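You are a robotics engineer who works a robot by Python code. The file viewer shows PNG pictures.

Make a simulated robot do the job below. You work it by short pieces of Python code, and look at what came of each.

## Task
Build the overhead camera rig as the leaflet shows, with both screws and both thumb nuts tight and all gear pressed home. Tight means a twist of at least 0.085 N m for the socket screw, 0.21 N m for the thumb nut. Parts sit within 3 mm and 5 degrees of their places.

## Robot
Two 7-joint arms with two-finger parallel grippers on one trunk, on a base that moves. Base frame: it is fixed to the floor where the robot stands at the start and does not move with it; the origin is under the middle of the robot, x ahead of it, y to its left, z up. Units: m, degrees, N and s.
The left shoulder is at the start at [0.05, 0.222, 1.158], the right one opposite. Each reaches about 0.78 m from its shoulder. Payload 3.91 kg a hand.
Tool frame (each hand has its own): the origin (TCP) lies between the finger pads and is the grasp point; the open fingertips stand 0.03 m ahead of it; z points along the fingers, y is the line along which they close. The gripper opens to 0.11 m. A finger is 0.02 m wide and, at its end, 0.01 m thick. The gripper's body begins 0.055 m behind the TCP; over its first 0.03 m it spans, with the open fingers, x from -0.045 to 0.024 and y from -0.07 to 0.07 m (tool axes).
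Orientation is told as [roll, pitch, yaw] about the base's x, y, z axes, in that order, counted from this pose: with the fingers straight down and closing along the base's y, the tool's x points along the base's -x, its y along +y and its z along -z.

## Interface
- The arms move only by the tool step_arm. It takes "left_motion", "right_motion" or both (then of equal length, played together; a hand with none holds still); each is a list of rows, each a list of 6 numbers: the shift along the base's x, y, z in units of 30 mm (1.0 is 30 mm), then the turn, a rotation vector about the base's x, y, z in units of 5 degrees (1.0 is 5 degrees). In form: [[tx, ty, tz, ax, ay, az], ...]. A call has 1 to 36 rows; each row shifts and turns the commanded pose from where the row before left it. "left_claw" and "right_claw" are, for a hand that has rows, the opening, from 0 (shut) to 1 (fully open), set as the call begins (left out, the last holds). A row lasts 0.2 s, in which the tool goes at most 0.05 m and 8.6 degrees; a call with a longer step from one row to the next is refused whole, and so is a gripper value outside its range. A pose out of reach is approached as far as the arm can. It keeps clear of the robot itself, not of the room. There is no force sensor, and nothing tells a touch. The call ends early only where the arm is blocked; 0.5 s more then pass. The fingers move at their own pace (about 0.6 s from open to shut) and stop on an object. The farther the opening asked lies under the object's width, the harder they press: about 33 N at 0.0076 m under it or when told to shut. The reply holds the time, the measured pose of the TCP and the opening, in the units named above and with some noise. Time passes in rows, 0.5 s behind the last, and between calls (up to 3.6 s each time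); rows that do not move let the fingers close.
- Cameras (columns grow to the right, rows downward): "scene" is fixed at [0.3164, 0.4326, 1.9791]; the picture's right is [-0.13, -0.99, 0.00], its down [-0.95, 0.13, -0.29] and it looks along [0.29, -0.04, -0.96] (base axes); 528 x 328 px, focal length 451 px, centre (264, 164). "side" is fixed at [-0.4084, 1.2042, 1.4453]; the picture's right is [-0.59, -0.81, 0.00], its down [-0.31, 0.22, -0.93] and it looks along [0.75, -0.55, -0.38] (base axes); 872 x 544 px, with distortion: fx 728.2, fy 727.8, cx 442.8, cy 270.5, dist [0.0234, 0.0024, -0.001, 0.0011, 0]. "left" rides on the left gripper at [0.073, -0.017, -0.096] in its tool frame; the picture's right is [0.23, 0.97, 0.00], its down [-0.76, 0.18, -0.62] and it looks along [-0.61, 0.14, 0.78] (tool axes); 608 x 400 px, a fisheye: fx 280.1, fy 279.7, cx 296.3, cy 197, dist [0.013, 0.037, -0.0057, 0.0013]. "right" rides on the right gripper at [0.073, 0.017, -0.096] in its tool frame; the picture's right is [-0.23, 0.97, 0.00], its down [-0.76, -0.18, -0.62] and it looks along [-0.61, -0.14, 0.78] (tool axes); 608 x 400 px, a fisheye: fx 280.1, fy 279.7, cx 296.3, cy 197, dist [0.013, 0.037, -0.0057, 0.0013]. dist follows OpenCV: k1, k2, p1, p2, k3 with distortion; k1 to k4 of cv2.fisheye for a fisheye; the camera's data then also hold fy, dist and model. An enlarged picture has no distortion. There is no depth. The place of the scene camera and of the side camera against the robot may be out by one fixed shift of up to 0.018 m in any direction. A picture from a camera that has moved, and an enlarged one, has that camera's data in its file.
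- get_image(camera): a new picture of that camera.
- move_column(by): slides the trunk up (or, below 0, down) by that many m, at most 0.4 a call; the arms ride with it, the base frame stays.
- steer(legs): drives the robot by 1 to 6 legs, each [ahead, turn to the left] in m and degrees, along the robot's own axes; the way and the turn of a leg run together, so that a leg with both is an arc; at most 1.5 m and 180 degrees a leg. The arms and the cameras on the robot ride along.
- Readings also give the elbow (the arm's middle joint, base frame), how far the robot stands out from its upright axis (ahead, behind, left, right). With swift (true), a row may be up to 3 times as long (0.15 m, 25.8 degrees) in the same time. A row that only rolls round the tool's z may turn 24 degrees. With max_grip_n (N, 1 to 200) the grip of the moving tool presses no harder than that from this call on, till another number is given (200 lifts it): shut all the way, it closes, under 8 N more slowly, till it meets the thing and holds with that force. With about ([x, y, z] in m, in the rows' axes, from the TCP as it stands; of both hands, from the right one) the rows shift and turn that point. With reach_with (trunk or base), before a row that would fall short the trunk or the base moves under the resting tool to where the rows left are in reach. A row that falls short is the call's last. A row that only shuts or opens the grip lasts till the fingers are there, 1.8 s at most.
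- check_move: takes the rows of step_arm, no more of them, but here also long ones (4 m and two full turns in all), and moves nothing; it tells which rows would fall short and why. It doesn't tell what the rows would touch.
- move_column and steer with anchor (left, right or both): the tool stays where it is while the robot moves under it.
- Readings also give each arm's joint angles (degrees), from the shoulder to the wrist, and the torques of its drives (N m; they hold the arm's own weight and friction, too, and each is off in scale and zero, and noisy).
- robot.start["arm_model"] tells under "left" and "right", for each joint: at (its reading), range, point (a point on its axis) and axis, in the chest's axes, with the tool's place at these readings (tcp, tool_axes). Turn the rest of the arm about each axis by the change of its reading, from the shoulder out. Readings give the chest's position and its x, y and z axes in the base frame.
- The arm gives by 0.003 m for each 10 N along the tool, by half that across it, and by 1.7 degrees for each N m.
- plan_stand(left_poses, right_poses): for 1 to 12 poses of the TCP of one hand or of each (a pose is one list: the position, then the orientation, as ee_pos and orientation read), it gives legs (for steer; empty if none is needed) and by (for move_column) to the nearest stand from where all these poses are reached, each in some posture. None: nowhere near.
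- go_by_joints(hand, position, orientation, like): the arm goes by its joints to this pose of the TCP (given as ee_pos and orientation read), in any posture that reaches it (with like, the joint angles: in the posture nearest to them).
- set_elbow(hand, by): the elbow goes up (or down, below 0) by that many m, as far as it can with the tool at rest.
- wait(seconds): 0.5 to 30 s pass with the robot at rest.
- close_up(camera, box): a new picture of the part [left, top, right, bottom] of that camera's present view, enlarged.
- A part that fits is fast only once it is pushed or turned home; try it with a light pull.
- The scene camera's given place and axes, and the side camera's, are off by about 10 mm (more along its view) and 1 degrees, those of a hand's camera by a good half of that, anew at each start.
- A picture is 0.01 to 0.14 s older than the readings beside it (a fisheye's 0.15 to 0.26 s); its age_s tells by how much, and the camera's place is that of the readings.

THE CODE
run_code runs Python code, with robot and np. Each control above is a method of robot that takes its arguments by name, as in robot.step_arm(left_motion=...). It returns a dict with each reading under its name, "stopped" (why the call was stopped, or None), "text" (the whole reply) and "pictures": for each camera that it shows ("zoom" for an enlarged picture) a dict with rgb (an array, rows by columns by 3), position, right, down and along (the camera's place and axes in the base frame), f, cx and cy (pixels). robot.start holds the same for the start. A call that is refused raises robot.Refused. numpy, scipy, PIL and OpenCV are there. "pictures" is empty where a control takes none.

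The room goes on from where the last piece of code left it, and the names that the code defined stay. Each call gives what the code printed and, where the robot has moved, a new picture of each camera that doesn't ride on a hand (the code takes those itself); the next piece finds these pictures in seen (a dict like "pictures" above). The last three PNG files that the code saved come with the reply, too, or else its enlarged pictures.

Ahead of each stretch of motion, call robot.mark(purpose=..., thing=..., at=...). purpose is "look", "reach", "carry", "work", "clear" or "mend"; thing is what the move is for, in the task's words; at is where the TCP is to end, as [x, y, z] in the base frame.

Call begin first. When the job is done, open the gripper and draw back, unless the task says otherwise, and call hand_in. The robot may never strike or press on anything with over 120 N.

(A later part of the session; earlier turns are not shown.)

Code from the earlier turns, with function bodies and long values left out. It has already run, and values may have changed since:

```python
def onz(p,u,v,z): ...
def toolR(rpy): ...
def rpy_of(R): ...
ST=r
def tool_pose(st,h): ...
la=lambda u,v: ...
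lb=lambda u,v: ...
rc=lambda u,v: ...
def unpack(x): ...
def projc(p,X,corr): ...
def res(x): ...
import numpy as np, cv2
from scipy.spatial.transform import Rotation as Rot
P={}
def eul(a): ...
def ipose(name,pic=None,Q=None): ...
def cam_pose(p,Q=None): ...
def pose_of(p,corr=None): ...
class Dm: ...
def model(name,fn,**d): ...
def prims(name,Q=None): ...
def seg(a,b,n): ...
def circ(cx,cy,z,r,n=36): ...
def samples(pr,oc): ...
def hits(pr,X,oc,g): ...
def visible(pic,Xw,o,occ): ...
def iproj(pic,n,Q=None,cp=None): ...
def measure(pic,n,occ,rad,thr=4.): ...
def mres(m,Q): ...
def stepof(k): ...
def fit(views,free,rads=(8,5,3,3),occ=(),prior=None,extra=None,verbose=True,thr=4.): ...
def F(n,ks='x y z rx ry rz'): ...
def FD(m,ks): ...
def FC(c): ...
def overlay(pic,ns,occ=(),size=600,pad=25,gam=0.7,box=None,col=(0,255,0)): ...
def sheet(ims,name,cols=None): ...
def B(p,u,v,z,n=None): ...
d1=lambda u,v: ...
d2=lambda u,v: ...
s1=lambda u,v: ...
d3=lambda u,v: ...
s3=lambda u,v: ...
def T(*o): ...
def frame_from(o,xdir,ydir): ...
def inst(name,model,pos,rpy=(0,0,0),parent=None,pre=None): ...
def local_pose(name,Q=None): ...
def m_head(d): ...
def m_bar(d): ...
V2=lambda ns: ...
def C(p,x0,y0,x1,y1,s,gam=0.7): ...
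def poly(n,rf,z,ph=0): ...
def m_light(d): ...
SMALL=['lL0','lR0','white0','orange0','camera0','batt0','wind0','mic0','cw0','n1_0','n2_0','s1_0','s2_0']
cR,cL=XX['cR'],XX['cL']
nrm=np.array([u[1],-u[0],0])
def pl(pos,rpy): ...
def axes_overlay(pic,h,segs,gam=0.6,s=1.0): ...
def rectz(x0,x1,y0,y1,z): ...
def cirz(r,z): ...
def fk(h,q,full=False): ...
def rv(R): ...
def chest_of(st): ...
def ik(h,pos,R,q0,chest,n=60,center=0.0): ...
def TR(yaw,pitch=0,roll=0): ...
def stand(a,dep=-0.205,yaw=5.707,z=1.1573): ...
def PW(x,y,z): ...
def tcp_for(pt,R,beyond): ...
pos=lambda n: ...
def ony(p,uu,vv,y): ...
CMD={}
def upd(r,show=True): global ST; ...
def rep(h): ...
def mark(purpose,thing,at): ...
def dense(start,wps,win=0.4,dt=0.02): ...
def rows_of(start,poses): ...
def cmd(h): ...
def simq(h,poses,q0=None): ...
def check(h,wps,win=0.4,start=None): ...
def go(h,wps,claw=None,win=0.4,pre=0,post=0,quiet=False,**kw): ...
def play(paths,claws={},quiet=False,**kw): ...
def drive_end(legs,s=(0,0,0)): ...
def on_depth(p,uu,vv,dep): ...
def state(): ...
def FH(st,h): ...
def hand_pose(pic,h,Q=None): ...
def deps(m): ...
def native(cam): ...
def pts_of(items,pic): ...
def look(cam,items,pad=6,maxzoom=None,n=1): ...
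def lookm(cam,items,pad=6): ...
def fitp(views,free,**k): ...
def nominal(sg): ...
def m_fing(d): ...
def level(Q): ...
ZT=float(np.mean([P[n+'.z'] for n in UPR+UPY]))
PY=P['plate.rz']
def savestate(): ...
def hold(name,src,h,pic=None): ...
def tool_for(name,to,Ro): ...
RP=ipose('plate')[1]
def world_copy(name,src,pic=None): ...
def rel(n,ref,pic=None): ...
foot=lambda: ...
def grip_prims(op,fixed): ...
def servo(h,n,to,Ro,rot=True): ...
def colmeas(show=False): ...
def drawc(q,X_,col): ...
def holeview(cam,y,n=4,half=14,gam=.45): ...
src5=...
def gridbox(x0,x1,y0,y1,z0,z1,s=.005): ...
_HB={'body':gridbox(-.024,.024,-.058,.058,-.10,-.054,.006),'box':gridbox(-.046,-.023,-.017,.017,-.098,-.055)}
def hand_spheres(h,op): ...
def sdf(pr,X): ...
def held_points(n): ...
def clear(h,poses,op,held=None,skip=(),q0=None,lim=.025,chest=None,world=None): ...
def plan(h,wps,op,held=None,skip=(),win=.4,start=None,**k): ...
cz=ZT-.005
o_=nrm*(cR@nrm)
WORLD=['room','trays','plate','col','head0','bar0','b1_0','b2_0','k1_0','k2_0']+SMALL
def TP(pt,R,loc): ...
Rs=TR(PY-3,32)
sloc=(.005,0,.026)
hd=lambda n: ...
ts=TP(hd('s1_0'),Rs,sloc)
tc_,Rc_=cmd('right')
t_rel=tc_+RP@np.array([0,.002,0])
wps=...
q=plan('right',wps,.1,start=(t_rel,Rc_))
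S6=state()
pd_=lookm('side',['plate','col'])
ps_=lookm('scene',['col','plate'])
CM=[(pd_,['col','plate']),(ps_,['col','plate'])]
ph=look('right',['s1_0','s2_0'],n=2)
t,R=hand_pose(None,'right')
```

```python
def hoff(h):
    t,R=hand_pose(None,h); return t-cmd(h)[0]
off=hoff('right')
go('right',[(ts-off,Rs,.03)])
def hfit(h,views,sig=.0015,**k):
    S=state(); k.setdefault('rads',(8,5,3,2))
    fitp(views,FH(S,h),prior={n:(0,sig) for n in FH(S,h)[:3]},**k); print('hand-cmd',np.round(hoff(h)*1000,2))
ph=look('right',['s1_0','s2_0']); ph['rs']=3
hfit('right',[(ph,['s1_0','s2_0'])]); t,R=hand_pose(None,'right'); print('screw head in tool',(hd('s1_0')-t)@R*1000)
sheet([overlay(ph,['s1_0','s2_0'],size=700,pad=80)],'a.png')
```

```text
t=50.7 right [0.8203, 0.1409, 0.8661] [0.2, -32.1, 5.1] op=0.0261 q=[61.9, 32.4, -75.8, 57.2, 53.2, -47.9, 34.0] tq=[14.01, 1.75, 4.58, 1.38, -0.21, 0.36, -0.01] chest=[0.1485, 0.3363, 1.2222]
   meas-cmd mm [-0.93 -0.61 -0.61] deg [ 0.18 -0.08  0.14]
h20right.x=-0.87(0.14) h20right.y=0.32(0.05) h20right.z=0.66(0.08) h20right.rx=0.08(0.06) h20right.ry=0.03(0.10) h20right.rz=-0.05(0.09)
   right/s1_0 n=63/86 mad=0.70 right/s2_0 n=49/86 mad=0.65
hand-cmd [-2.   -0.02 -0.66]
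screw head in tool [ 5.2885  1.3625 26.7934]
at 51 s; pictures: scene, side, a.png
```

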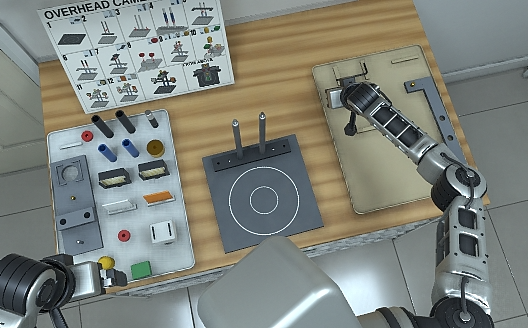

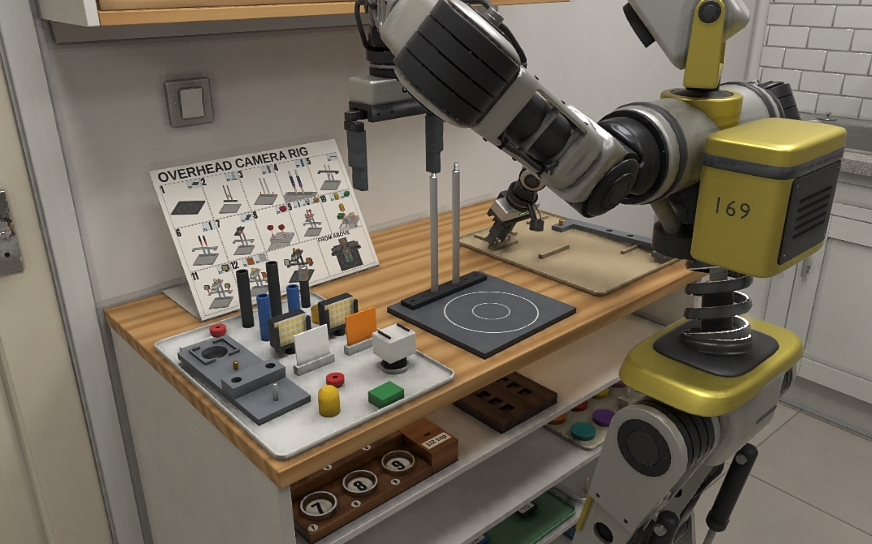

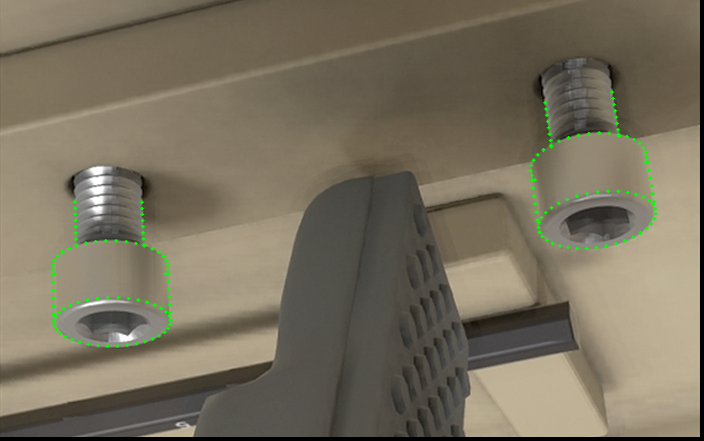

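```python
tc_,Rc_=cmd('right'); t_=tc_+Rc_@np.array([.0002,.0011,.0006])
play({'right':[(t_,Rc_)]*3},{'right':0.0})
ph=look('right',['s1_0','s2_0']); ph['rs']=3
hfit('right',[(ph,['s2_0'])]); hold('sH','s1_0','right')
fitp([(ph,['sH'])],F('sH'),rads=(6,4,3,2),prior={k:(P[k],.0005 if len(k)==4 else 2) for k in F('sH')}); print(rel('sH','s1_0'))
sheet([overlay(ph,['sH','s2_0'],size=700,pad=80)],'a.png')
```

```text
t=51.4 right [0.8203, 0.141, 0.866] [0.2, -32.2, 4.7] op=0.0083 q=[61.9, 32.3, -75.8, 57.2, 52.7, -48.1, 34.9] tq=[12.95, 2.05, 4.02, 1.59, -0.03, 0.19, 0.01] chest=[0.1483, 0.3363, 1.2223]
   meas-cmd mm [-0.98 -1.62 -0.1 ] deg [ 0.19 -0.18 -0.26]
h21right.x=0.11(0.60) h21right.y=0.08(0.20) h21right.z=-1.43(0.32) h21right.rx=-0.00(0.10) h21right.ry=0.01(0.10) h21right.rz=0.00(0.10)
   right/s2_0 n=46/86 mad=0.54
hand-cmd [-0.82 -1.22 -1.89]
sH.x=16.03(0.25) sH.y=1.21(0.11) sH.z=41.00(0.38) sH.rx=-3.47(1.19) sH.ry=3.12(0.47) sH.rz=2.21(1.67)
   right/sH n=36/38 mad=0.35
(array([-0.1984, -0.442 , -0.575 ]), array([ 3.9364,  3.4004, -0.0603]))
at 51 s; pictures: scene, side, a.png
```

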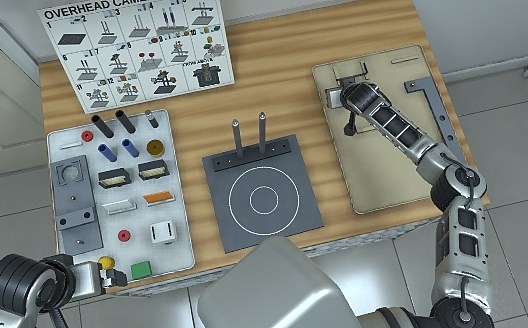

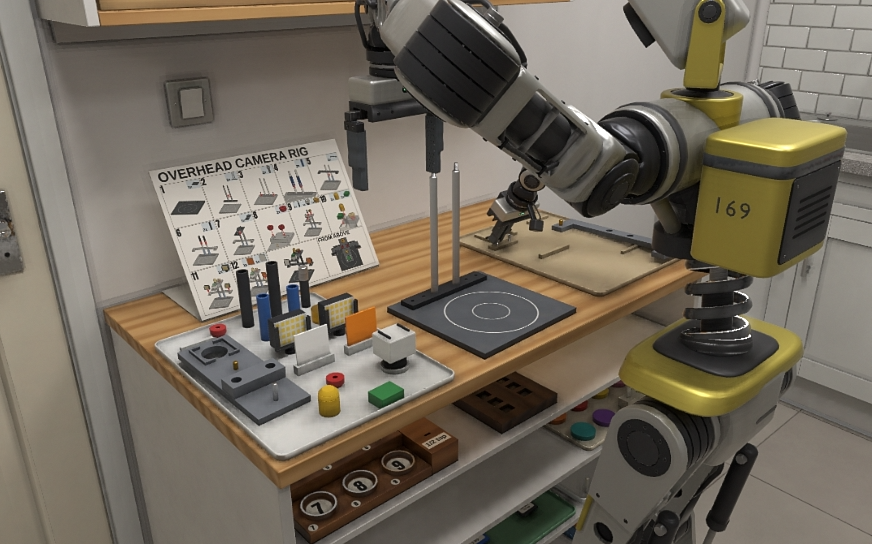

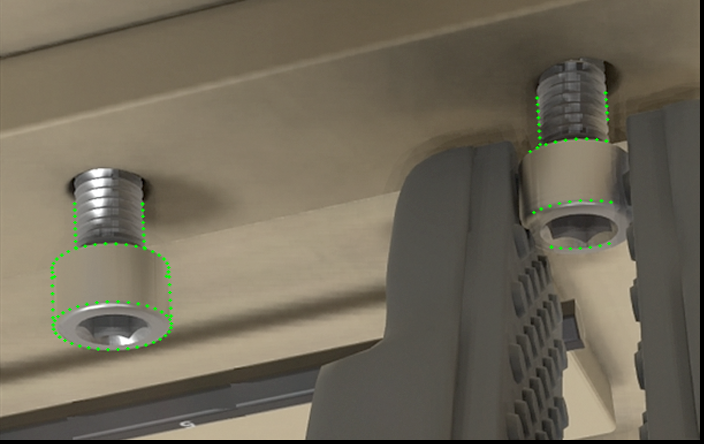

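```python
mark('carry','socket screw',TP(PW(.1,.09,.019),Rs,sloc))
go('right',[(t_+[0,0,.022],Rc_,.03)])
P['screw:z0']=.001
def held_look(h,n,pad=14,nn=1):
    p=look(h,[n],pad=pad,n=nn); p['rs']=3; return p
hold_pr=lambda n,s=.001,a=3:{k:(P[k],s if len(k.split('.')[-1])==1 else a) for k in F(n)}
ph=held_look('right','sH'); ph['nogrip']=True
sheet([overlay(ph,['sH'],size=700,pad=80)],'a.png')
```

```text
t=52.9 right [0.8213, 0.1418, 0.8883] [0.2, -32.1, 4.7] op=0.0083 q=[63.4, 33.9, -75.0, 60.6, 53.0, -51.2, 35.3] tq=[14.64, 2.29, 4.95, 1.25, -0.11, 0.3, -0.06] chest=[0.1485, 0.3363, 1.2222]
   meas-cmd mm [ 0.02 -0.82  0.2 ] deg [ 0.18 -0.09 -0.26]
at 53 s; pictures: scene, side, a.png
```

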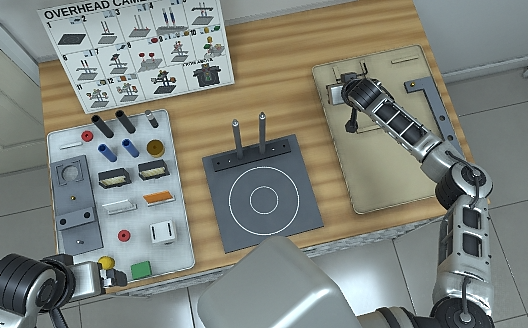

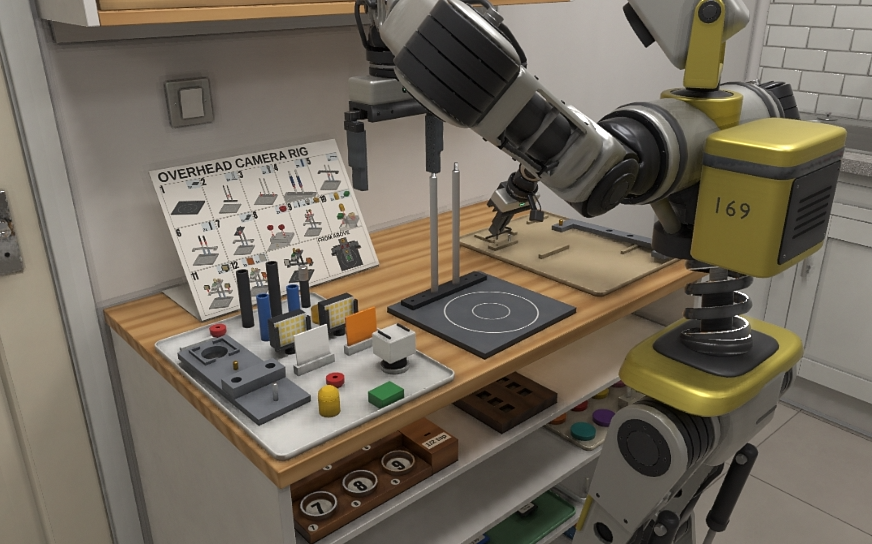

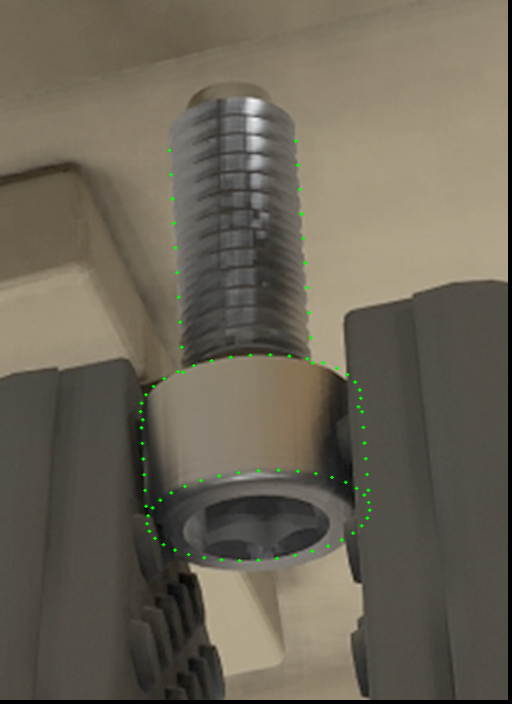

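```python
model('screw',lambda d:[('cyl',0,0,d.r,d.L,d.L+d.h-.0005,'b',6),('circ',0,0,d.L+d.h-.0005,d.r),('cyl',0,0,d.sr,d.z0,d.L,'s',16)]+([('cyl',0,0,.002,0,d.z0,'b')] if d.z0<.003 else []),r=.005,L=.016,h=.006,sr=.00295,z0=.001)
ph.pop('nogrip'); pdd=look('side',['sH'],n=3); ph2=look('right',['s2_0']); ph2['rs']=3
S=state()
inst('s2v','screw',ipose('s2_0')[0])
fitp([(ph,['sH']),(pdd,['sH'])],F('sH','x y z rx ry')+FH(S,'right'),rads=(4,3,2),prior={**hold_pr('sH',.001,4),**{n:(0,.0015) for n in FH(S,'right')[:3]}})
t,R=ipose('sH'); print('axis',R[:,2],local_pose('sH')[0]+local_pose('sH')[1][:,2]*.019)
sheet([overlay(ph,['sH'],size=500,pad=50),overlay(pdd,['sH'],size=500,pad=20)],'a.png')
```

```text
sH.x=14.72(0.21) sH.y=0.98(0.05) sH.z=42.56(0.49) sH.rx=-3.49(0.22) sH.ry=1.13(0.31) h22right.x=-1.50(1.08) h22right.y=-0.87(0.96) h22right.z=-1.77(0.55) h22right.rx=-0.00(0.10) h22right.ry=0.00(0.10) h22right.rz=-0.00(0.10)
   right/sH n=69/72 mad=0.36 side/sH n=48/55 mad=0.26
axis [ 0.0261 -0.0712  0.9971] [ 0.0043 -0.0004  0.0267]
at 53 s; pictures: a.png
```

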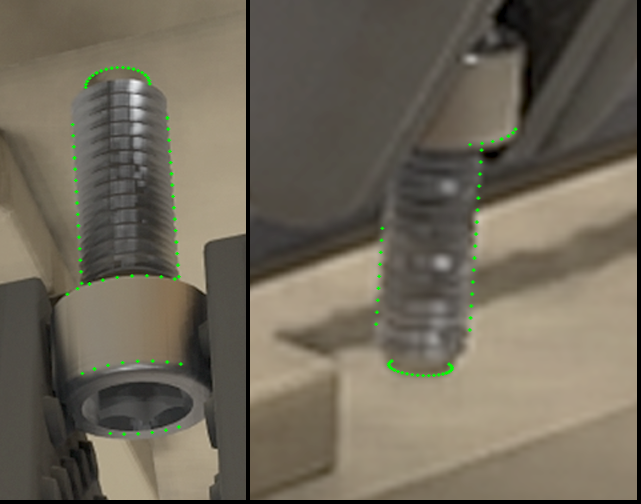

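```python
def CW(x,y,z): t,R=ipose('col'); return t+R@np.array([x,y,z])
def upright(n,R,axis=np.array([0,0,1.])):
    """turn tool axes R the least so that held part n stands along axis"""
    a=R@local_pose(n)[1][:,2]; c=np.cross(a,axis); return Rot.from_rotvec(c/max(np.linalg.norm(c),1e-12)*np.arcsin(np.linalg.norm(c))).as_matrix()@R
def tool_at(n,pt,R): return np.array(pt)-R@local_pose(n)[0]
R_=upright('sH',TR(PY-4,32)); th=tool_at('sH',CW(0,.09,.015),R_); print(rpy_of(R_))
t0_,R0_=cmd('right')
wps=[(np.array([.70,.21,.915]),R0_,.18),(np.array([.615,.32,.915]),R0_,.18),(np.array([.605,.47,.91]),R_,.18),(th+[0,0,.008],R_,.1),(th,R_,.03)]
WORLD.remove('s1_0')
q=plan('right',wps,.01,held='sH'); clear('right',[(th-[0,0,.015],R_)],.02,q0=q)
```

```text
[ -4.8261 -33.1806   6.6649]
19 rows; ik err 0.0000; q min [ 58. -10. -85.  59.  26. -91.  37.] max [ 63.  42. -75. 107.  52. -52.  82.] end [ 61. -10. -84.  59.  27. -79.  76.] elbow [0.468 0.223 1.084]
   near: held-col 5.0@18, held-plate 15.3@18, held-trays 16.2@0, finger-col 17.0@18, body-col 19.2@18
1 rows; ik err 0.0000; q min [ 60. -11. -85.  57.  26. -77.  76.] max [ 60. -11. -85.  57.  26. -77.  76.] end [ 60. -11. -85.  57.  26. -77.  76.] elbow [0.463 0.226 1.079]
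   near: finger-col 2.2@0, finger-plate 11.9@0, body-col 19.2@0, finger-room 24.7@0
at 53 s; pictures: none, as the robot has not moved
```

```python
go('right',wps)
model('hole',lambda d:[('circ',0,0,0,d.r,32)],r=.00325)
inst('holeL','hole',(0,.09,.01),parent='col'); inst('holeR','hole',(0,-.09,.01),parent='col'); inst('dowL','hole',(0,.06,.01),parent='col'); inst('dowR','hole',(0,-.06,.01),parent='col')
def screw_meas(hole,dow,h='right',n='sH',show=True):
    S=state(); X_=ipose(hole)[0]
    ph=look(h,[n,hole,dow],pad=8); ph['rs']=3; ph['w']=.5; pdd=look('side',[n,hole],n=3); pss=look('scene',[n,hole],n=2)
    fitp([(ph,[n,hole,dow]),(pdd,[n])],FH(S,h)+F(n,'x y z rx ry'),rads=(8,5,3,2),prior={**hold_pr(n,.0003,.5),**{k:(0,.002) for k in FH(S,h)[:3]}},occ=[n],verbose=show)
    t,R=ipose(n); print('tip-hole (plate axes) mm',np.round((t-X_)@RP*1000,2),'axis deg',np.round(np.degrees(R[:,2]@RP)[:2],2),'hand-cmd',np.round(hoff(h)*1000,2))
    sheet([overlay(ph,[n,hole,dow],size=500,pad=30),overlay(pdd,[n,hole],size=400,pad=25),overlay(pss,[n,hole],size=400,pad=25,gam=.5)],'a.png')
    return ph,pdd,pss
screw_meas('holeL','dowL');
```

```text
t=57.0 right [0.6597, 0.4922, 0.8879] [-4.8, -33.2, 6.8] op=0.0083 q=[60.6, -10.5, -83.5, 58.6, 25.9, -78.6, 75.0] tq=[12.33, -3.81, 3.79, 2.55, -0.53, 0.03, -0.01] chest=[0.1489, 0.3366, 1.2231]
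   meas-cmd mm [ 0.67  0.34 -0.38] deg [ 0.02 -0.02  0.15]
h23right.x=-1.38(0.28) h23right.y=-0.09(0.11) h23right.z=0.29(0.18) h23right.rx=0.02(0.08) h23right.ry=-0.00(0.10) h23right.rz=0.00(0.09) sH.x=14.86(0.10) sH.y=0.93(0.05) sH.z=42.51(0.21) sH.rx=-3.47(0.32) sH.ry=1.27(0.30)
   right/sH n=71/72 mad=0.28 right/holeL n=32/32 mad=0.89 right/dowL n=26/32 mad=0.26 side/sH n=45/55 mad=0.37
tip-hole (plate axes) mm [-0.38  0.69  4.34] axis deg [ 0.12 -0.05] hand-cmd [-0.37  0.61 -0.63]
at 57 s; pictures: scene, side, a.png
```

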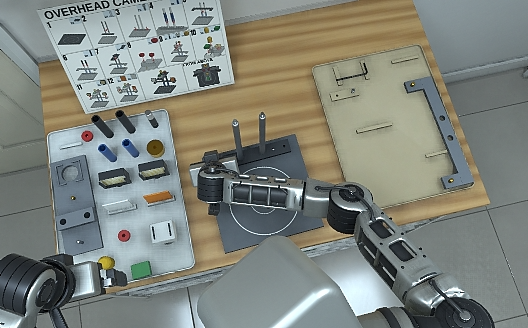

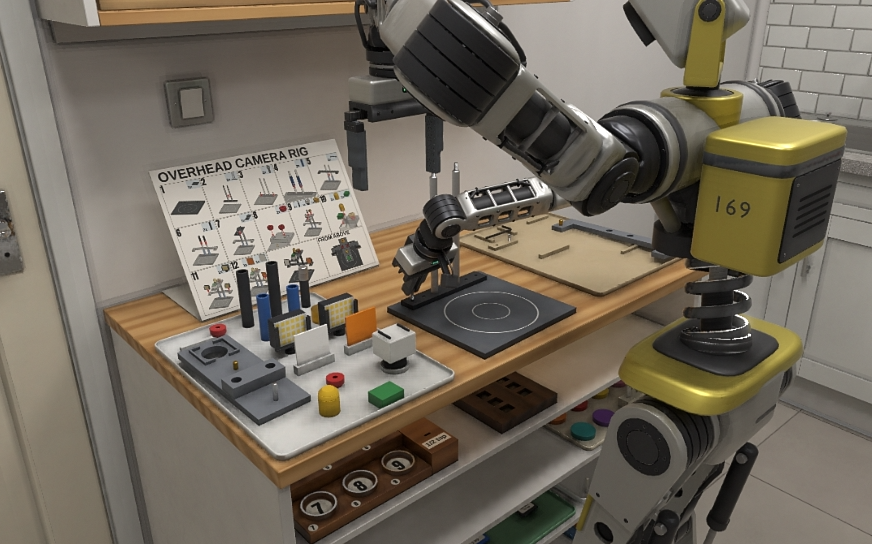

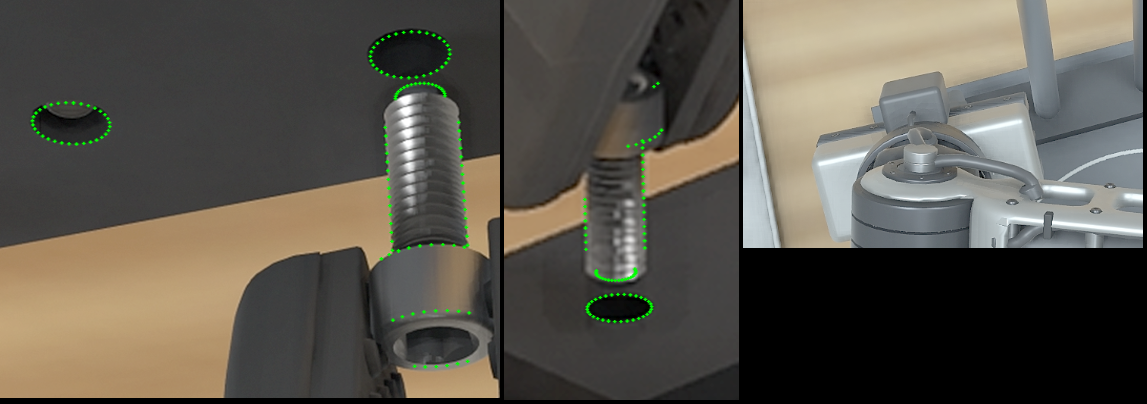

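```python
def nudge(h,d,v=.01,frame=None,R=None,**k):
    tc,Rc=cmd(h); return go(h,[(tc+(RP if frame is None else frame)@np.array(d)*1e-3,Rc if R is None else R,v)],**k)
nudge('right',(.35,-.6,-4.2))
screw_meas('holeL','dowL',show=False);
```

```text
t=58.5 right [0.657, 0.4908, 0.8834] [-4.7, -33.2, 6.7] op=0.0083 q=[60.8, -10.5, -84.8, 58.2, 26.7, -77.8, 75.8] tq=[12.11, -3.17, 3.62, 2.3, -0.6, -0.07, 0.03] chest=[0.1488, 0.336, 1.2236]
   meas-cmd mm [-2.46 -0.51 -0.68] deg [ 0.11 -0.01  0.1 ]
tip-hole (plate axes) mm [-1.33  0.92  0.24] axis deg [ 0.08 -0.11] hand-cmd [-1.75  1.18 -0.56]
at 58 s; pictures: scene, side, a.png
```

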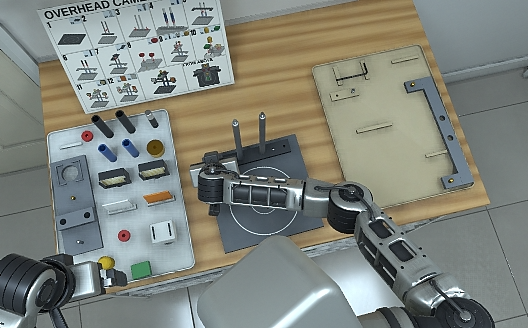

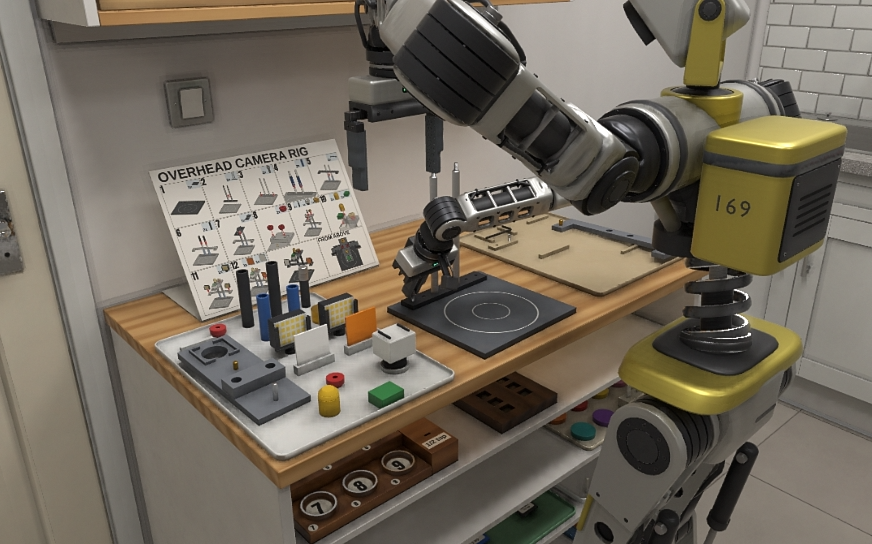

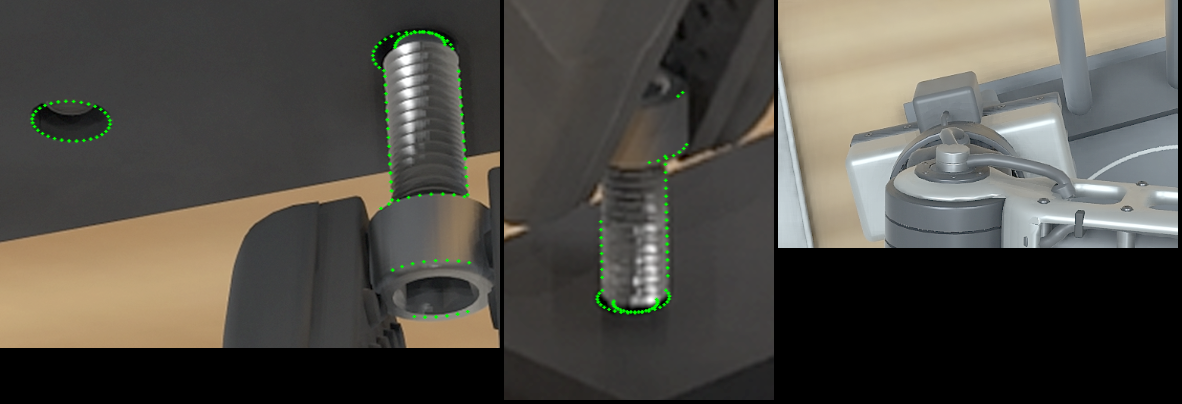

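```python
nudge('right',(1.1,-.75,-.2))
screw_meas('holeL','dowL',show=False);
```

```text
t=59.2 right [0.6607, 0.4911, 0.8819] [-4.8, -33.2, 6.7] op=0.0083 q=[60.8, -10.4, -84.8, 57.9, 26.7, -77.5, 75.6] tq=[12.23, -4.02, 3.69, 2.32, -0.54, 0.08, -0.03] chest=[0.1489, 0.336, 1.2236]
   meas-cmd mm [ 0.04  0.38 -1.98] deg [ 0.02 -0.02  0.05]
tip-hole (plate axes) mm [-0.44 -0.39 -0.63] axis deg [ 0.   -0.09] hand-cmd [-1.82  0.65 -1.27]
at 59 s; pictures: scene, side, a.png
```

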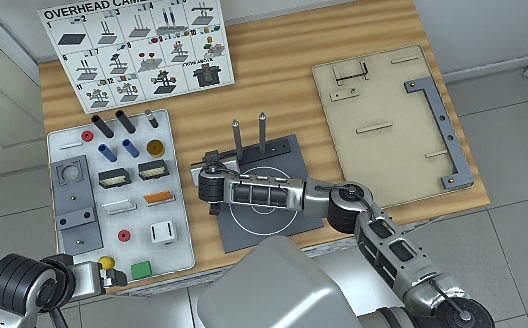

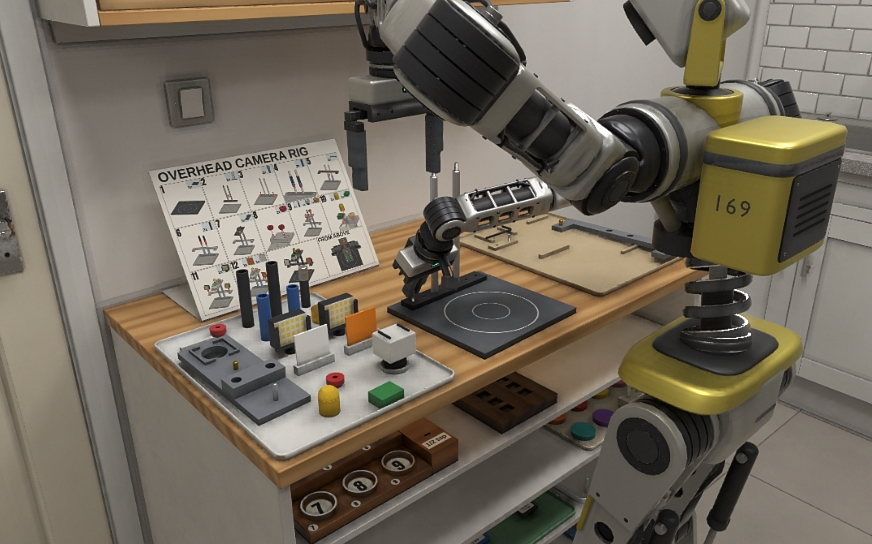

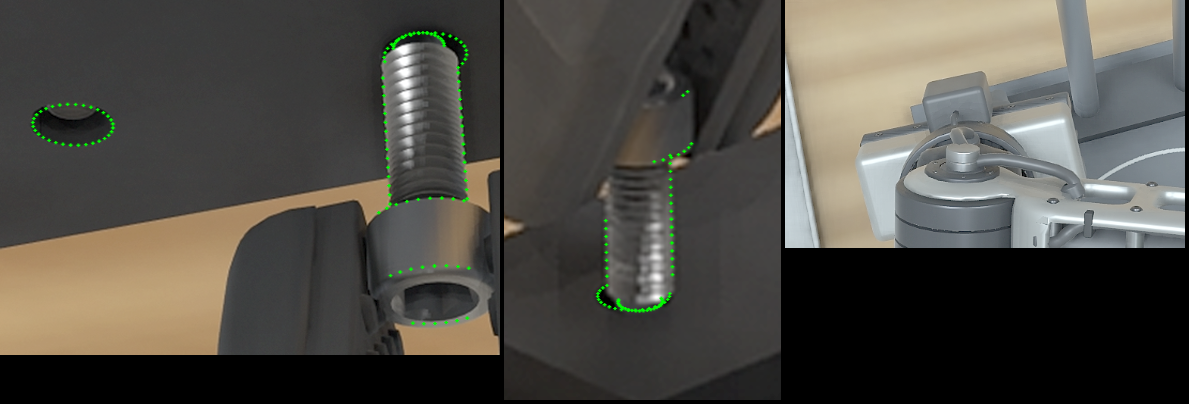

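```python
nudge('right',(.5,.25,-1.8),v=.004)
screw_meas('holeL','dowL',show=False);
```

```text
t=60.3 right [0.6592, 0.4906, 0.8812] [-4.8, -33.2, 6.8] op=0.0083 q=[60.6, -10.5, -84.9, 57.5, 26.5, -77.2, 75.6] tq=[12.24, -4.26, 4.0, 2.39, -0.49, 0.07, -0.04] chest=[0.1488, 0.336, 1.2235]
   meas-cmd mm [-1.92 -0.44 -0.88] deg [ 0.02 -0.02  0.15]
tip-hole (plate axes) mm [-0.96  0.05 -0.48] axis deg [-0.2  -0.05] hand-cmd [-3.49  0.77 -0.49]
at 60 s; pictures: scene, side, a.png
```

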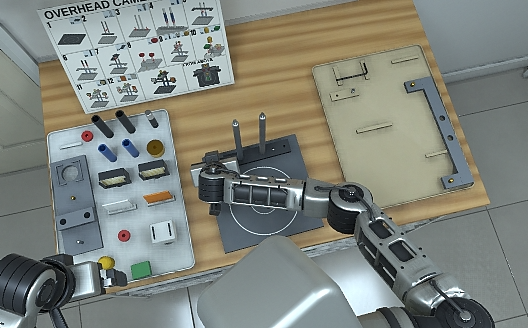

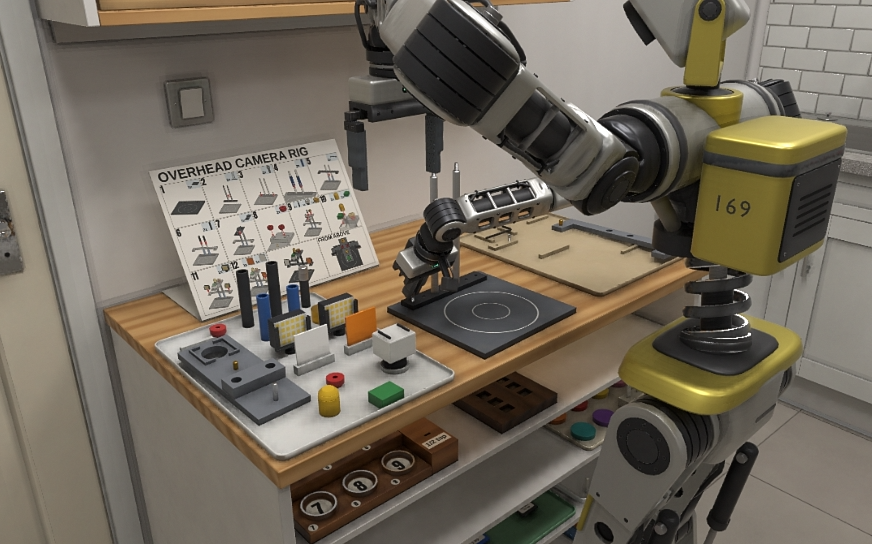

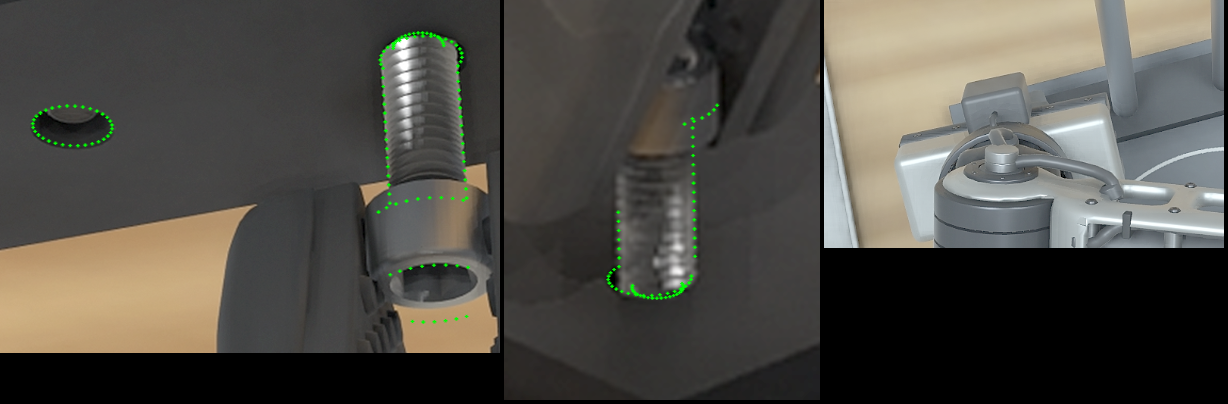

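```python
for k,v in zip(F('sH','x y z rx ry'),(.01486,.00093,.04251,-3.47,1.27)): P[k]=v
def screw_meas2(hole,dow,h='right',n='sH',z0=.006,dz=0):
    S=state(); X_=ipose(hole)[0]; P['screw:z0']=z0
    for k in FH(S,h): P[k]=0.
    ph=look(h,[n,hole,dow],pad=8); ph['rs']=3; ph['w']=.5; pdd=look('side',[n,hole],n=3)
    fitp([(ph,[n])],F(n,'x y z'),rads=(5,3,2),prior=hold_pr(n,.0003,.5),verbose=False)
    fitp([(ph,[n,hole,dow]),(pdd,[n])],FH(S,h),rads=(8,5,3,2),prior={k:(0,.002) for k in FH(S,h)[:3]},occ=[n],verbose=False)
    t,R=ipose(n); print('tip-hole (plate axes) mm',np.round((t-X_)@RP*1000,2),'axis deg',np.round(np.degrees(R[:,2]@RP)[:2],2),'hand-cmd',np.round(hoff(h)*1000,2),'in hand',local_pose(n)[0])
    sheet([overlay(ph,[n,hole,dow],size=500,pad=30),overlay(pdd,[n,hole],size=400,pad=25)],'a.png')
screw_meas2('holeL','dowL')
```

```text
tip-hole (plate axes) mm [-1.02  0.08 -2.35] axis deg [ 0.16 -0.03] hand-cmd [-2.95  0.76 -1.09] in hand [0.0149 0.0009 0.0425]
at 60 s; pictures: a.png
```

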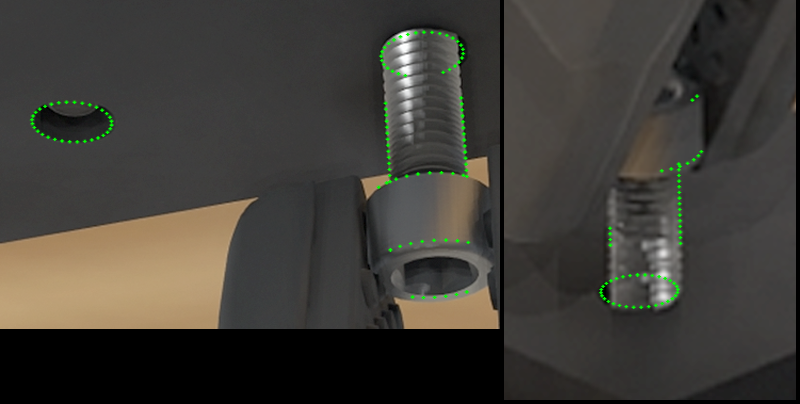

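```python
nudge('right',(.9,0,-7.6),v=.008)
screw_meas2('holeL','dowL',z0=.0115)
```

```text
t=62.1 right [0.6606, 0.4916, 0.8722] [-4.8, -33.2, 6.7] op=0.0083 q=[59.9, -11.1, -85.1, 55.8, 26.0, -75.9, 75.5] tq=[11.67, -3.94, 3.96, 2.43, -0.29, 0.15, -0.04] chest=[0.1489, 0.3359, 1.2236]
   meas-cmd mm [-1.41  0.43 -2.28] deg [ 0.02 -0.02  0.05]
tip-hole (plate axes) mm [  0.13   0.2  -10.38] axis deg [0.11 0.01] hand-cmd [-2.65  0.89 -1.45] in hand [0.015  0.001  0.0425]
at 62 s; pictures: scene, side, a.png
```

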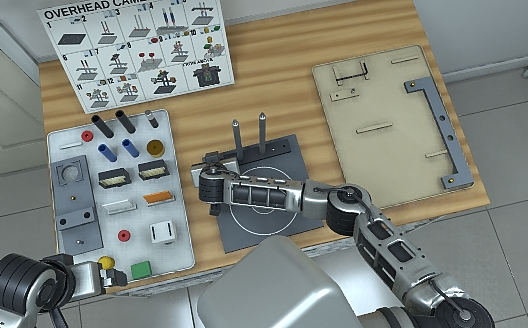

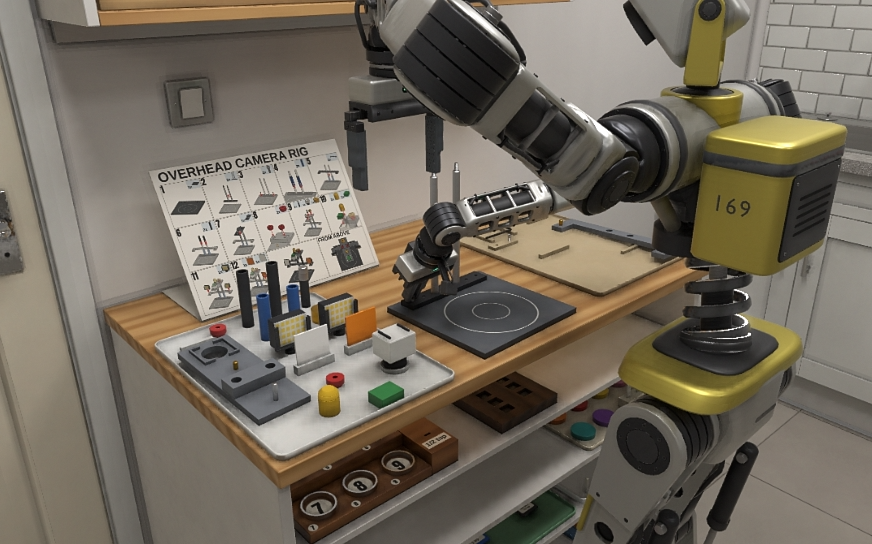

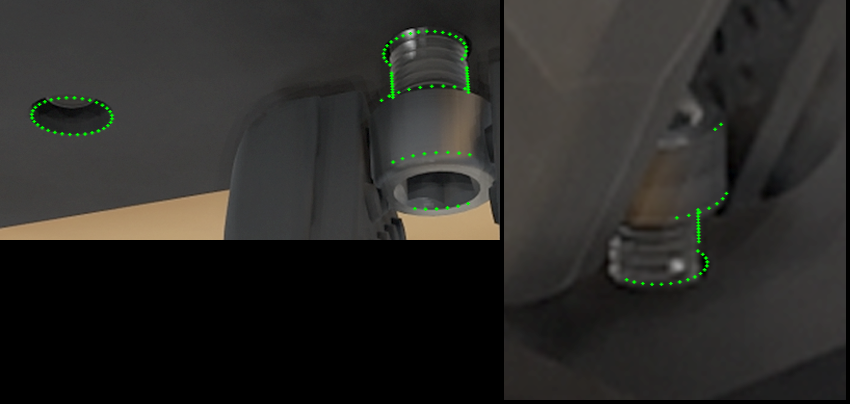

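```python
world_copy('sL','sH')
tc_,Rc_=cmd('right'); ts2=TP(hd('s2_0'),Rs,sloc); off_s=np.array([-.0019,.0005,-.001])
mark('clear','socket screw',tc_+[-.02,0,.03])
wps=[(tc_+[-.012,0,.022],Rc_,.07),(np.array([.605,.45,.915]),Rc_,.18),(np.array([.615,.31,.92]),Rs,.2),(np.array([.74,.15,.915]),Rs,.2),(ts2-off_s+[-.008,0,.02],Rs,.15),(ts2-off_s+[0,0,.003],Rs,.04)]
WORLD.append('sL'); plan('right',wps,.026)
poses=dense(cmd('right'),wps)
play({'right':[(tc_,Rc_)]+poses[:3]},{'right':.026},quiet=True) if False else None
mark('reach','socket screw',ts2)
go('right',wps,claw=.026,pre=2)
P['screw:z0']=.0085
ph=look('right',['s2_0'],pad=20); ph['rs']=3
hfit('right',[(ph,['s2_0'])]); t,R=hand_pose(None,'right'); print('screw head in tool',(hd('s2_0')-t)@R*1000)
P['screw:z0']=.0115; pdd=look('side',['sL'],n=2); pss=look('scene',['sL'],n=2)
sheet([overlay(ph,['s2_0'],size=400,pad=80),overlay(pdd,['sL'],size=400),overlay(pss,['sL'],size=400)],'a.png')
```

```text
20 rows; ik err 0.0000; q min [ 58. -11. -85.  55.  26. -92.  27.] max [ 63.  46. -76. 108.  58. -46.  83.] end [ 62.  36. -76.  55.  58. -46.  27.] elbow [ 0.467 -0.01   1.11 ]
   near: finger-col 6.5@0, finger-sL 7.1@0, finger-s2_0 7.3@19, finger-trays 8.9@19, finger-plate 14.3@0, body-col 17.9@0, finger-room 21.9@19
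t=67.2 right [0.8267, 0.0974, 0.8694] [0.2, -32.1, 4.9] op=0.0256 q=[62.0, 35.8, -74.9, 54.8, 58.2, -45.9, 27.1] tq=[14.25, 2.0, 4.49, 1.06, -0.21, 0.37, 0.0] chest=[0.1497, 0.3359, 1.2221]
   meas-cmd mm [ 0.68 -1.3   0.17] deg [ 0.18 -0.08 -0.06]
h28right.x=-0.94(0.55) h28right.y=0.14(0.07) h28right.z=0.57(0.34) h28right.rx=0.01(0.10) h28right.ry=-0.00(0.10) h28right.rz=0.00(0.10)
   right/s2_0 n=38/82 mad=0.24
hand-cmd [-0.45 -1.02  0.43]
screw head in tool [ 8.4854  1.6015 29.0568]
at 67 s; pictures: scene, side, a.png
```

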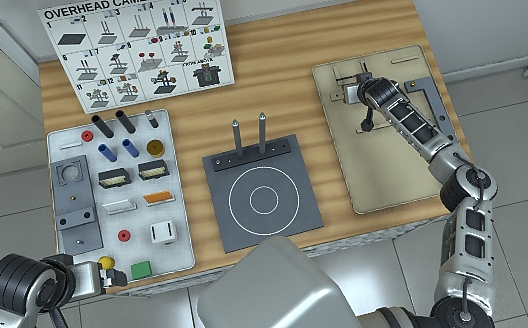

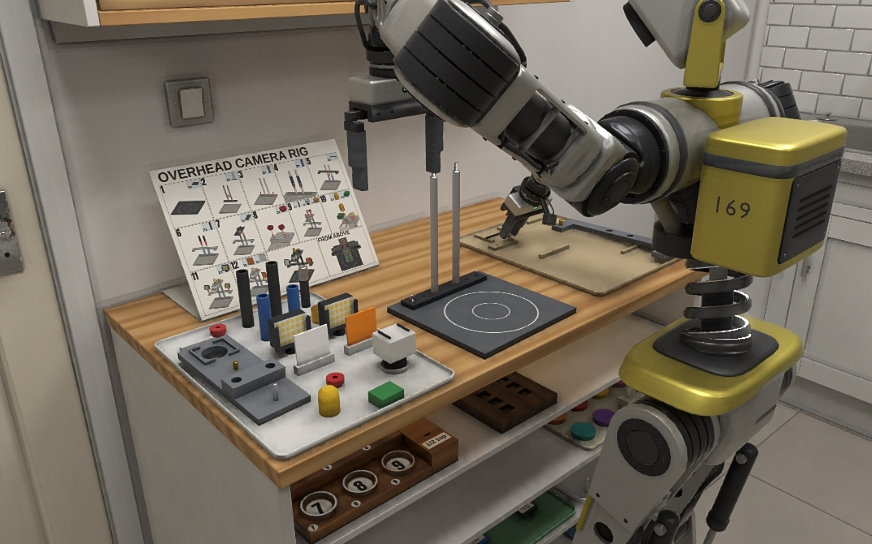

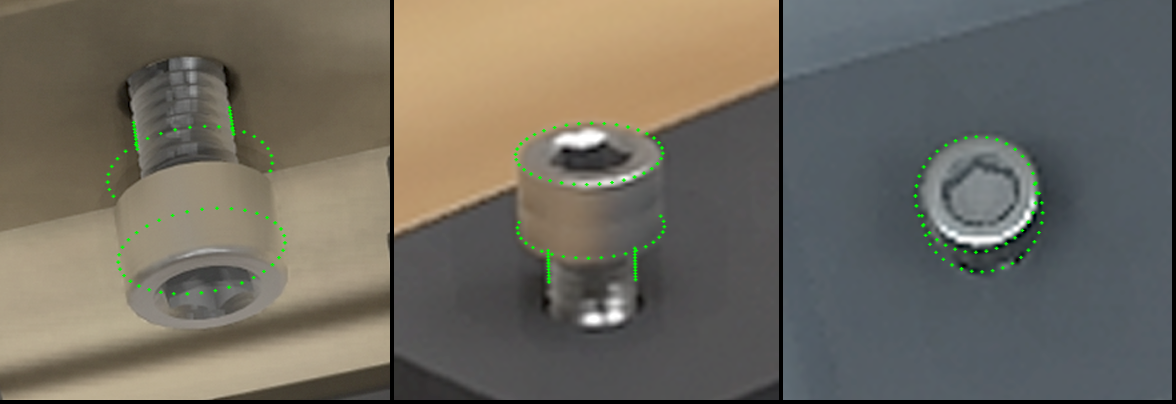

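```python
def autors(p,items):
    d=np.linalg.norm(pts_of(items,p).mean(0)-cam_pose(p)[0]); p['rs']=max(1.,p['f']/d*0.00035); p['w']=1/np.sqrt(p['rs']); return p
def hlook(h,items,**k):
    p=look(h,items,**k); return None if p is None else autors(p,items)
P['screw:z0']=.0085
S=state()
for k in FH(S,'right'): P[k]=0.
autors(ph,['s2_0']); print(ph['rs'])
P[FH(S,'right')[2]]=-.0015; P[FH(S,'right')[0]]=-.001
hfit('right',[(ph,['s2_0'])],rads=(6,4,2,1)); t,R=hand_pose(None,'right'); print('screw head in tool',(hd('s2_0')-t)@R*1000)
sheet([overlay(ph,['s2_0'],size=400,pad=80)],'a.png')
```

```text
4.315411960208583
h28right.x=-1.52(0.60) h28right.y=0.14(0.06) h28right.z=-1.50(0.34) h28right.rx=0.01(0.10) h28right.ry=0.00(0.10) h28right.rz=0.00(0.10)
   right/s2_0 n=70/84 mad=0.24
hand-cmd [-1.04 -1.03 -1.65]
screw head in tool [ 6.8886  1.5538 27.6056]
at 67 s; pictures: a.png
```

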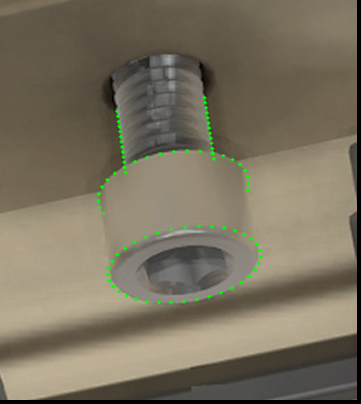

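```python
def tnudge(h,d,v=.01,**k):
    tc,Rc=cmd(h); return go(h,[(tc+Rc@np.array(d)*1e-3,Rc,v)],**k)
def carry_corr(h,prev):
    """start a new state's correction from the last fit plus the commanded step"""
    S=state(); t=prev[0]+(cmd(h)[0]-prev[1]); 
    for k,v in zip(FH(S,h)[:3],t-S['hp'][h][0]): P[k]=float(v)
def keep(h): return hand_pose(None,h)[0],cmd(h)[0].copy()
pv=keep('right'); tnudge('right',(1.9,1.6,1.6)); carry_corr('right',pv)
ph=hlook('right',['s2_0'],pad=20)
hfit('right',[(ph,['s2_0'])],rads=(6,4,2,1)); t,R=hand_pose(None,'right'); print('screw head in tool',(hd('s2_0')-t)@R*1000)
sheet([overlay(ph,['s2_0'],size=300,pad=80)],'a.png')
```

```text
t=68.2 right [0.8253, 0.1007, 0.8651] [0.1, -32.1, 4.9] op=0.0256 q=[61.7, 35.3, -75.0, 54.4, 57.8, -45.6, 27.4] tq=[13.89, 2.47, 4.5, 0.97, -0.19, 0.44, 0.0] chest=[0.1498, 0.3359, 1.2221]
   meas-cmd mm [ 0.18  0.47 -1.76] deg [ 0.09 -0.09 -0.11]
h29right.x=-0.64(0.61) h29right.y=-0.58(0.06) h29right.z=-0.01(0.34) h29right.rx=0.01(0.10) h29right.ry=-0.00(0.10) h29right.rz=-0.00(0.10)
   right/s2_0 n=64/83 mad=0.17
hand-cmd [ 0.   -0.57 -2.12]
screw head in tool [ 5.6548 -0.3947 25.0346]
at 68 s; pictures: scene, side, a.png
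```

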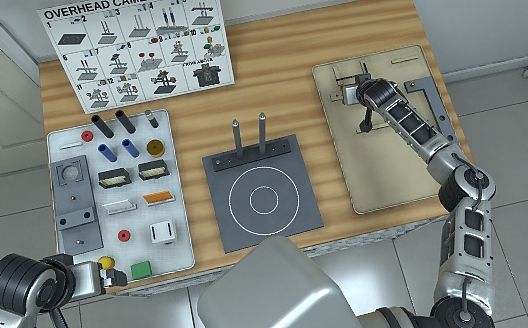

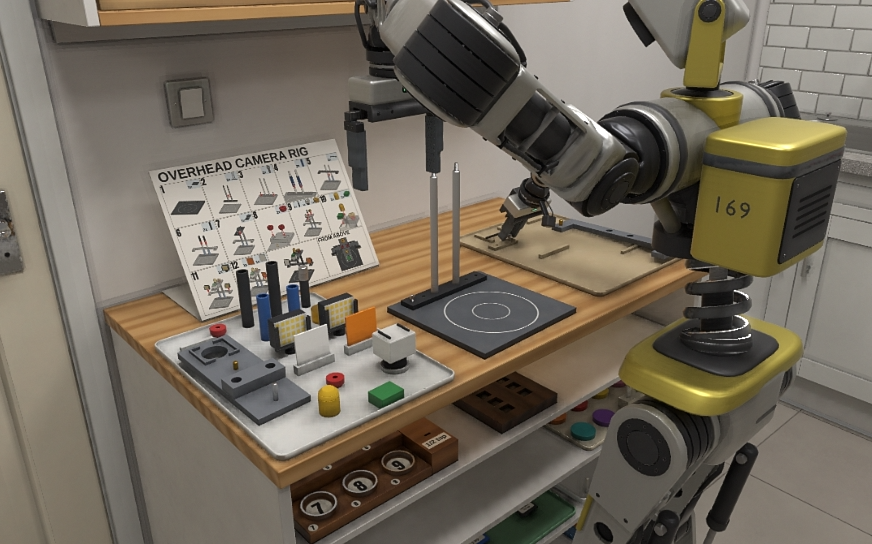

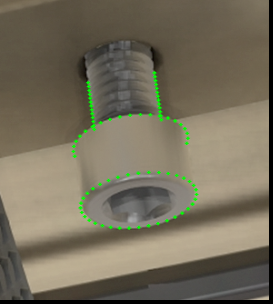

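```python
hold('sH','s2_0','right'); WORLD.remove('s2_0')
go('right',[],claw=0.0,post=3,quiet=True); print(ST['right_opening'])
R_=upright('sH',TR(PY+15,32)); th=tool_at('sH',CW(0,-.09,.0145),R_); t0_,R0_=cmd('right')
wps=[(t0_+[0,0,.022],R0_,.04),(np.array([.76,.18,.905]),R_,.16),(th+[0,-.005,.012],R_,.14),(th,R_,.03)]
plan('right',wps,.01,held='sH')
mark('carry','socket screw',th-[0,0,.0145])
go('right',wps)
P['screw:z0']=.001
ph=hlook('right',['sH'],pad=14); fitp([(ph,['sH'])],F('sH','x y z rx ry'),rads=(5,3,2,1),prior=hold_pr('sH',.0007,3))
screw_meas('holeR','dowR');
```

```text
0.0084
16 rows; ik err 0.0000; q min [ 59.  31. -80.  56.  38. -63.  28.] max [ 63.  43. -75.  93.  58. -46.  51.] end [ 59.  31. -80.  92.  38. -62.  51.] elbow [0.468 0.014 1.087]
   near: held-trays 4.6@0, finger-trays 8.6@0, held-col 13.0@15, finger-col 17.0@15, held-room 17.6@0, finger-room 21.6@0, held-plate 23.3@15, finger-plate 24.5@15
t=72.7 right [0.687, 0.309, 0.8871] [-0.1, -32.0, 23.0] op=0.0083 q=[58.7, 30.4, -80.5, 91.8, 38.2, -62.2, 51.6] tq=[11.81, 0.34, 5.52, 2.18, -0.4, 0.2, 0.04] chest=[0.148, 0.3355, 1.2222]
   meas-cmd mm [-1.17 -0.42 -0.3 ] deg [-0.18  0.01 -0.12]
sH.x=14.81(0.20) sH.y=-1.12(0.07) sH.z=40.24(0.41) sH.rx=3.73(0.44) sH.ry=-0.68(0.42)
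   right/sH n=66/72 mad=0.20
h31right.x=0.72(0.20) h31right.y=-0.26(0.11) h31right.z=-0.62(0.14) h31right.rx=0.05(0.09) h31right.ry=0.00(0.10) h31right.rz=-0.01(0.09) sH.x=14.87(0.11) sH.y=-1.14(0.05) sH.z=40.25(0.20) sH.rx=3.72(0.32) sH.ry=-0.75(0.29)
   right/sH n=71/73 mad=0.21 right/holeR n=32/32 mad=0.67 right/dowR n=32/32 mad=0.73 side/sH n=45/47 mad=0.86
tip-hole (plate axes) mm [ 0.22 -0.92  4.18] axis deg [-1.54  3.03] hand-cmd [-0.27 -0.19 -1.53]
at 73 s; pictures: scene, side, a.png
```

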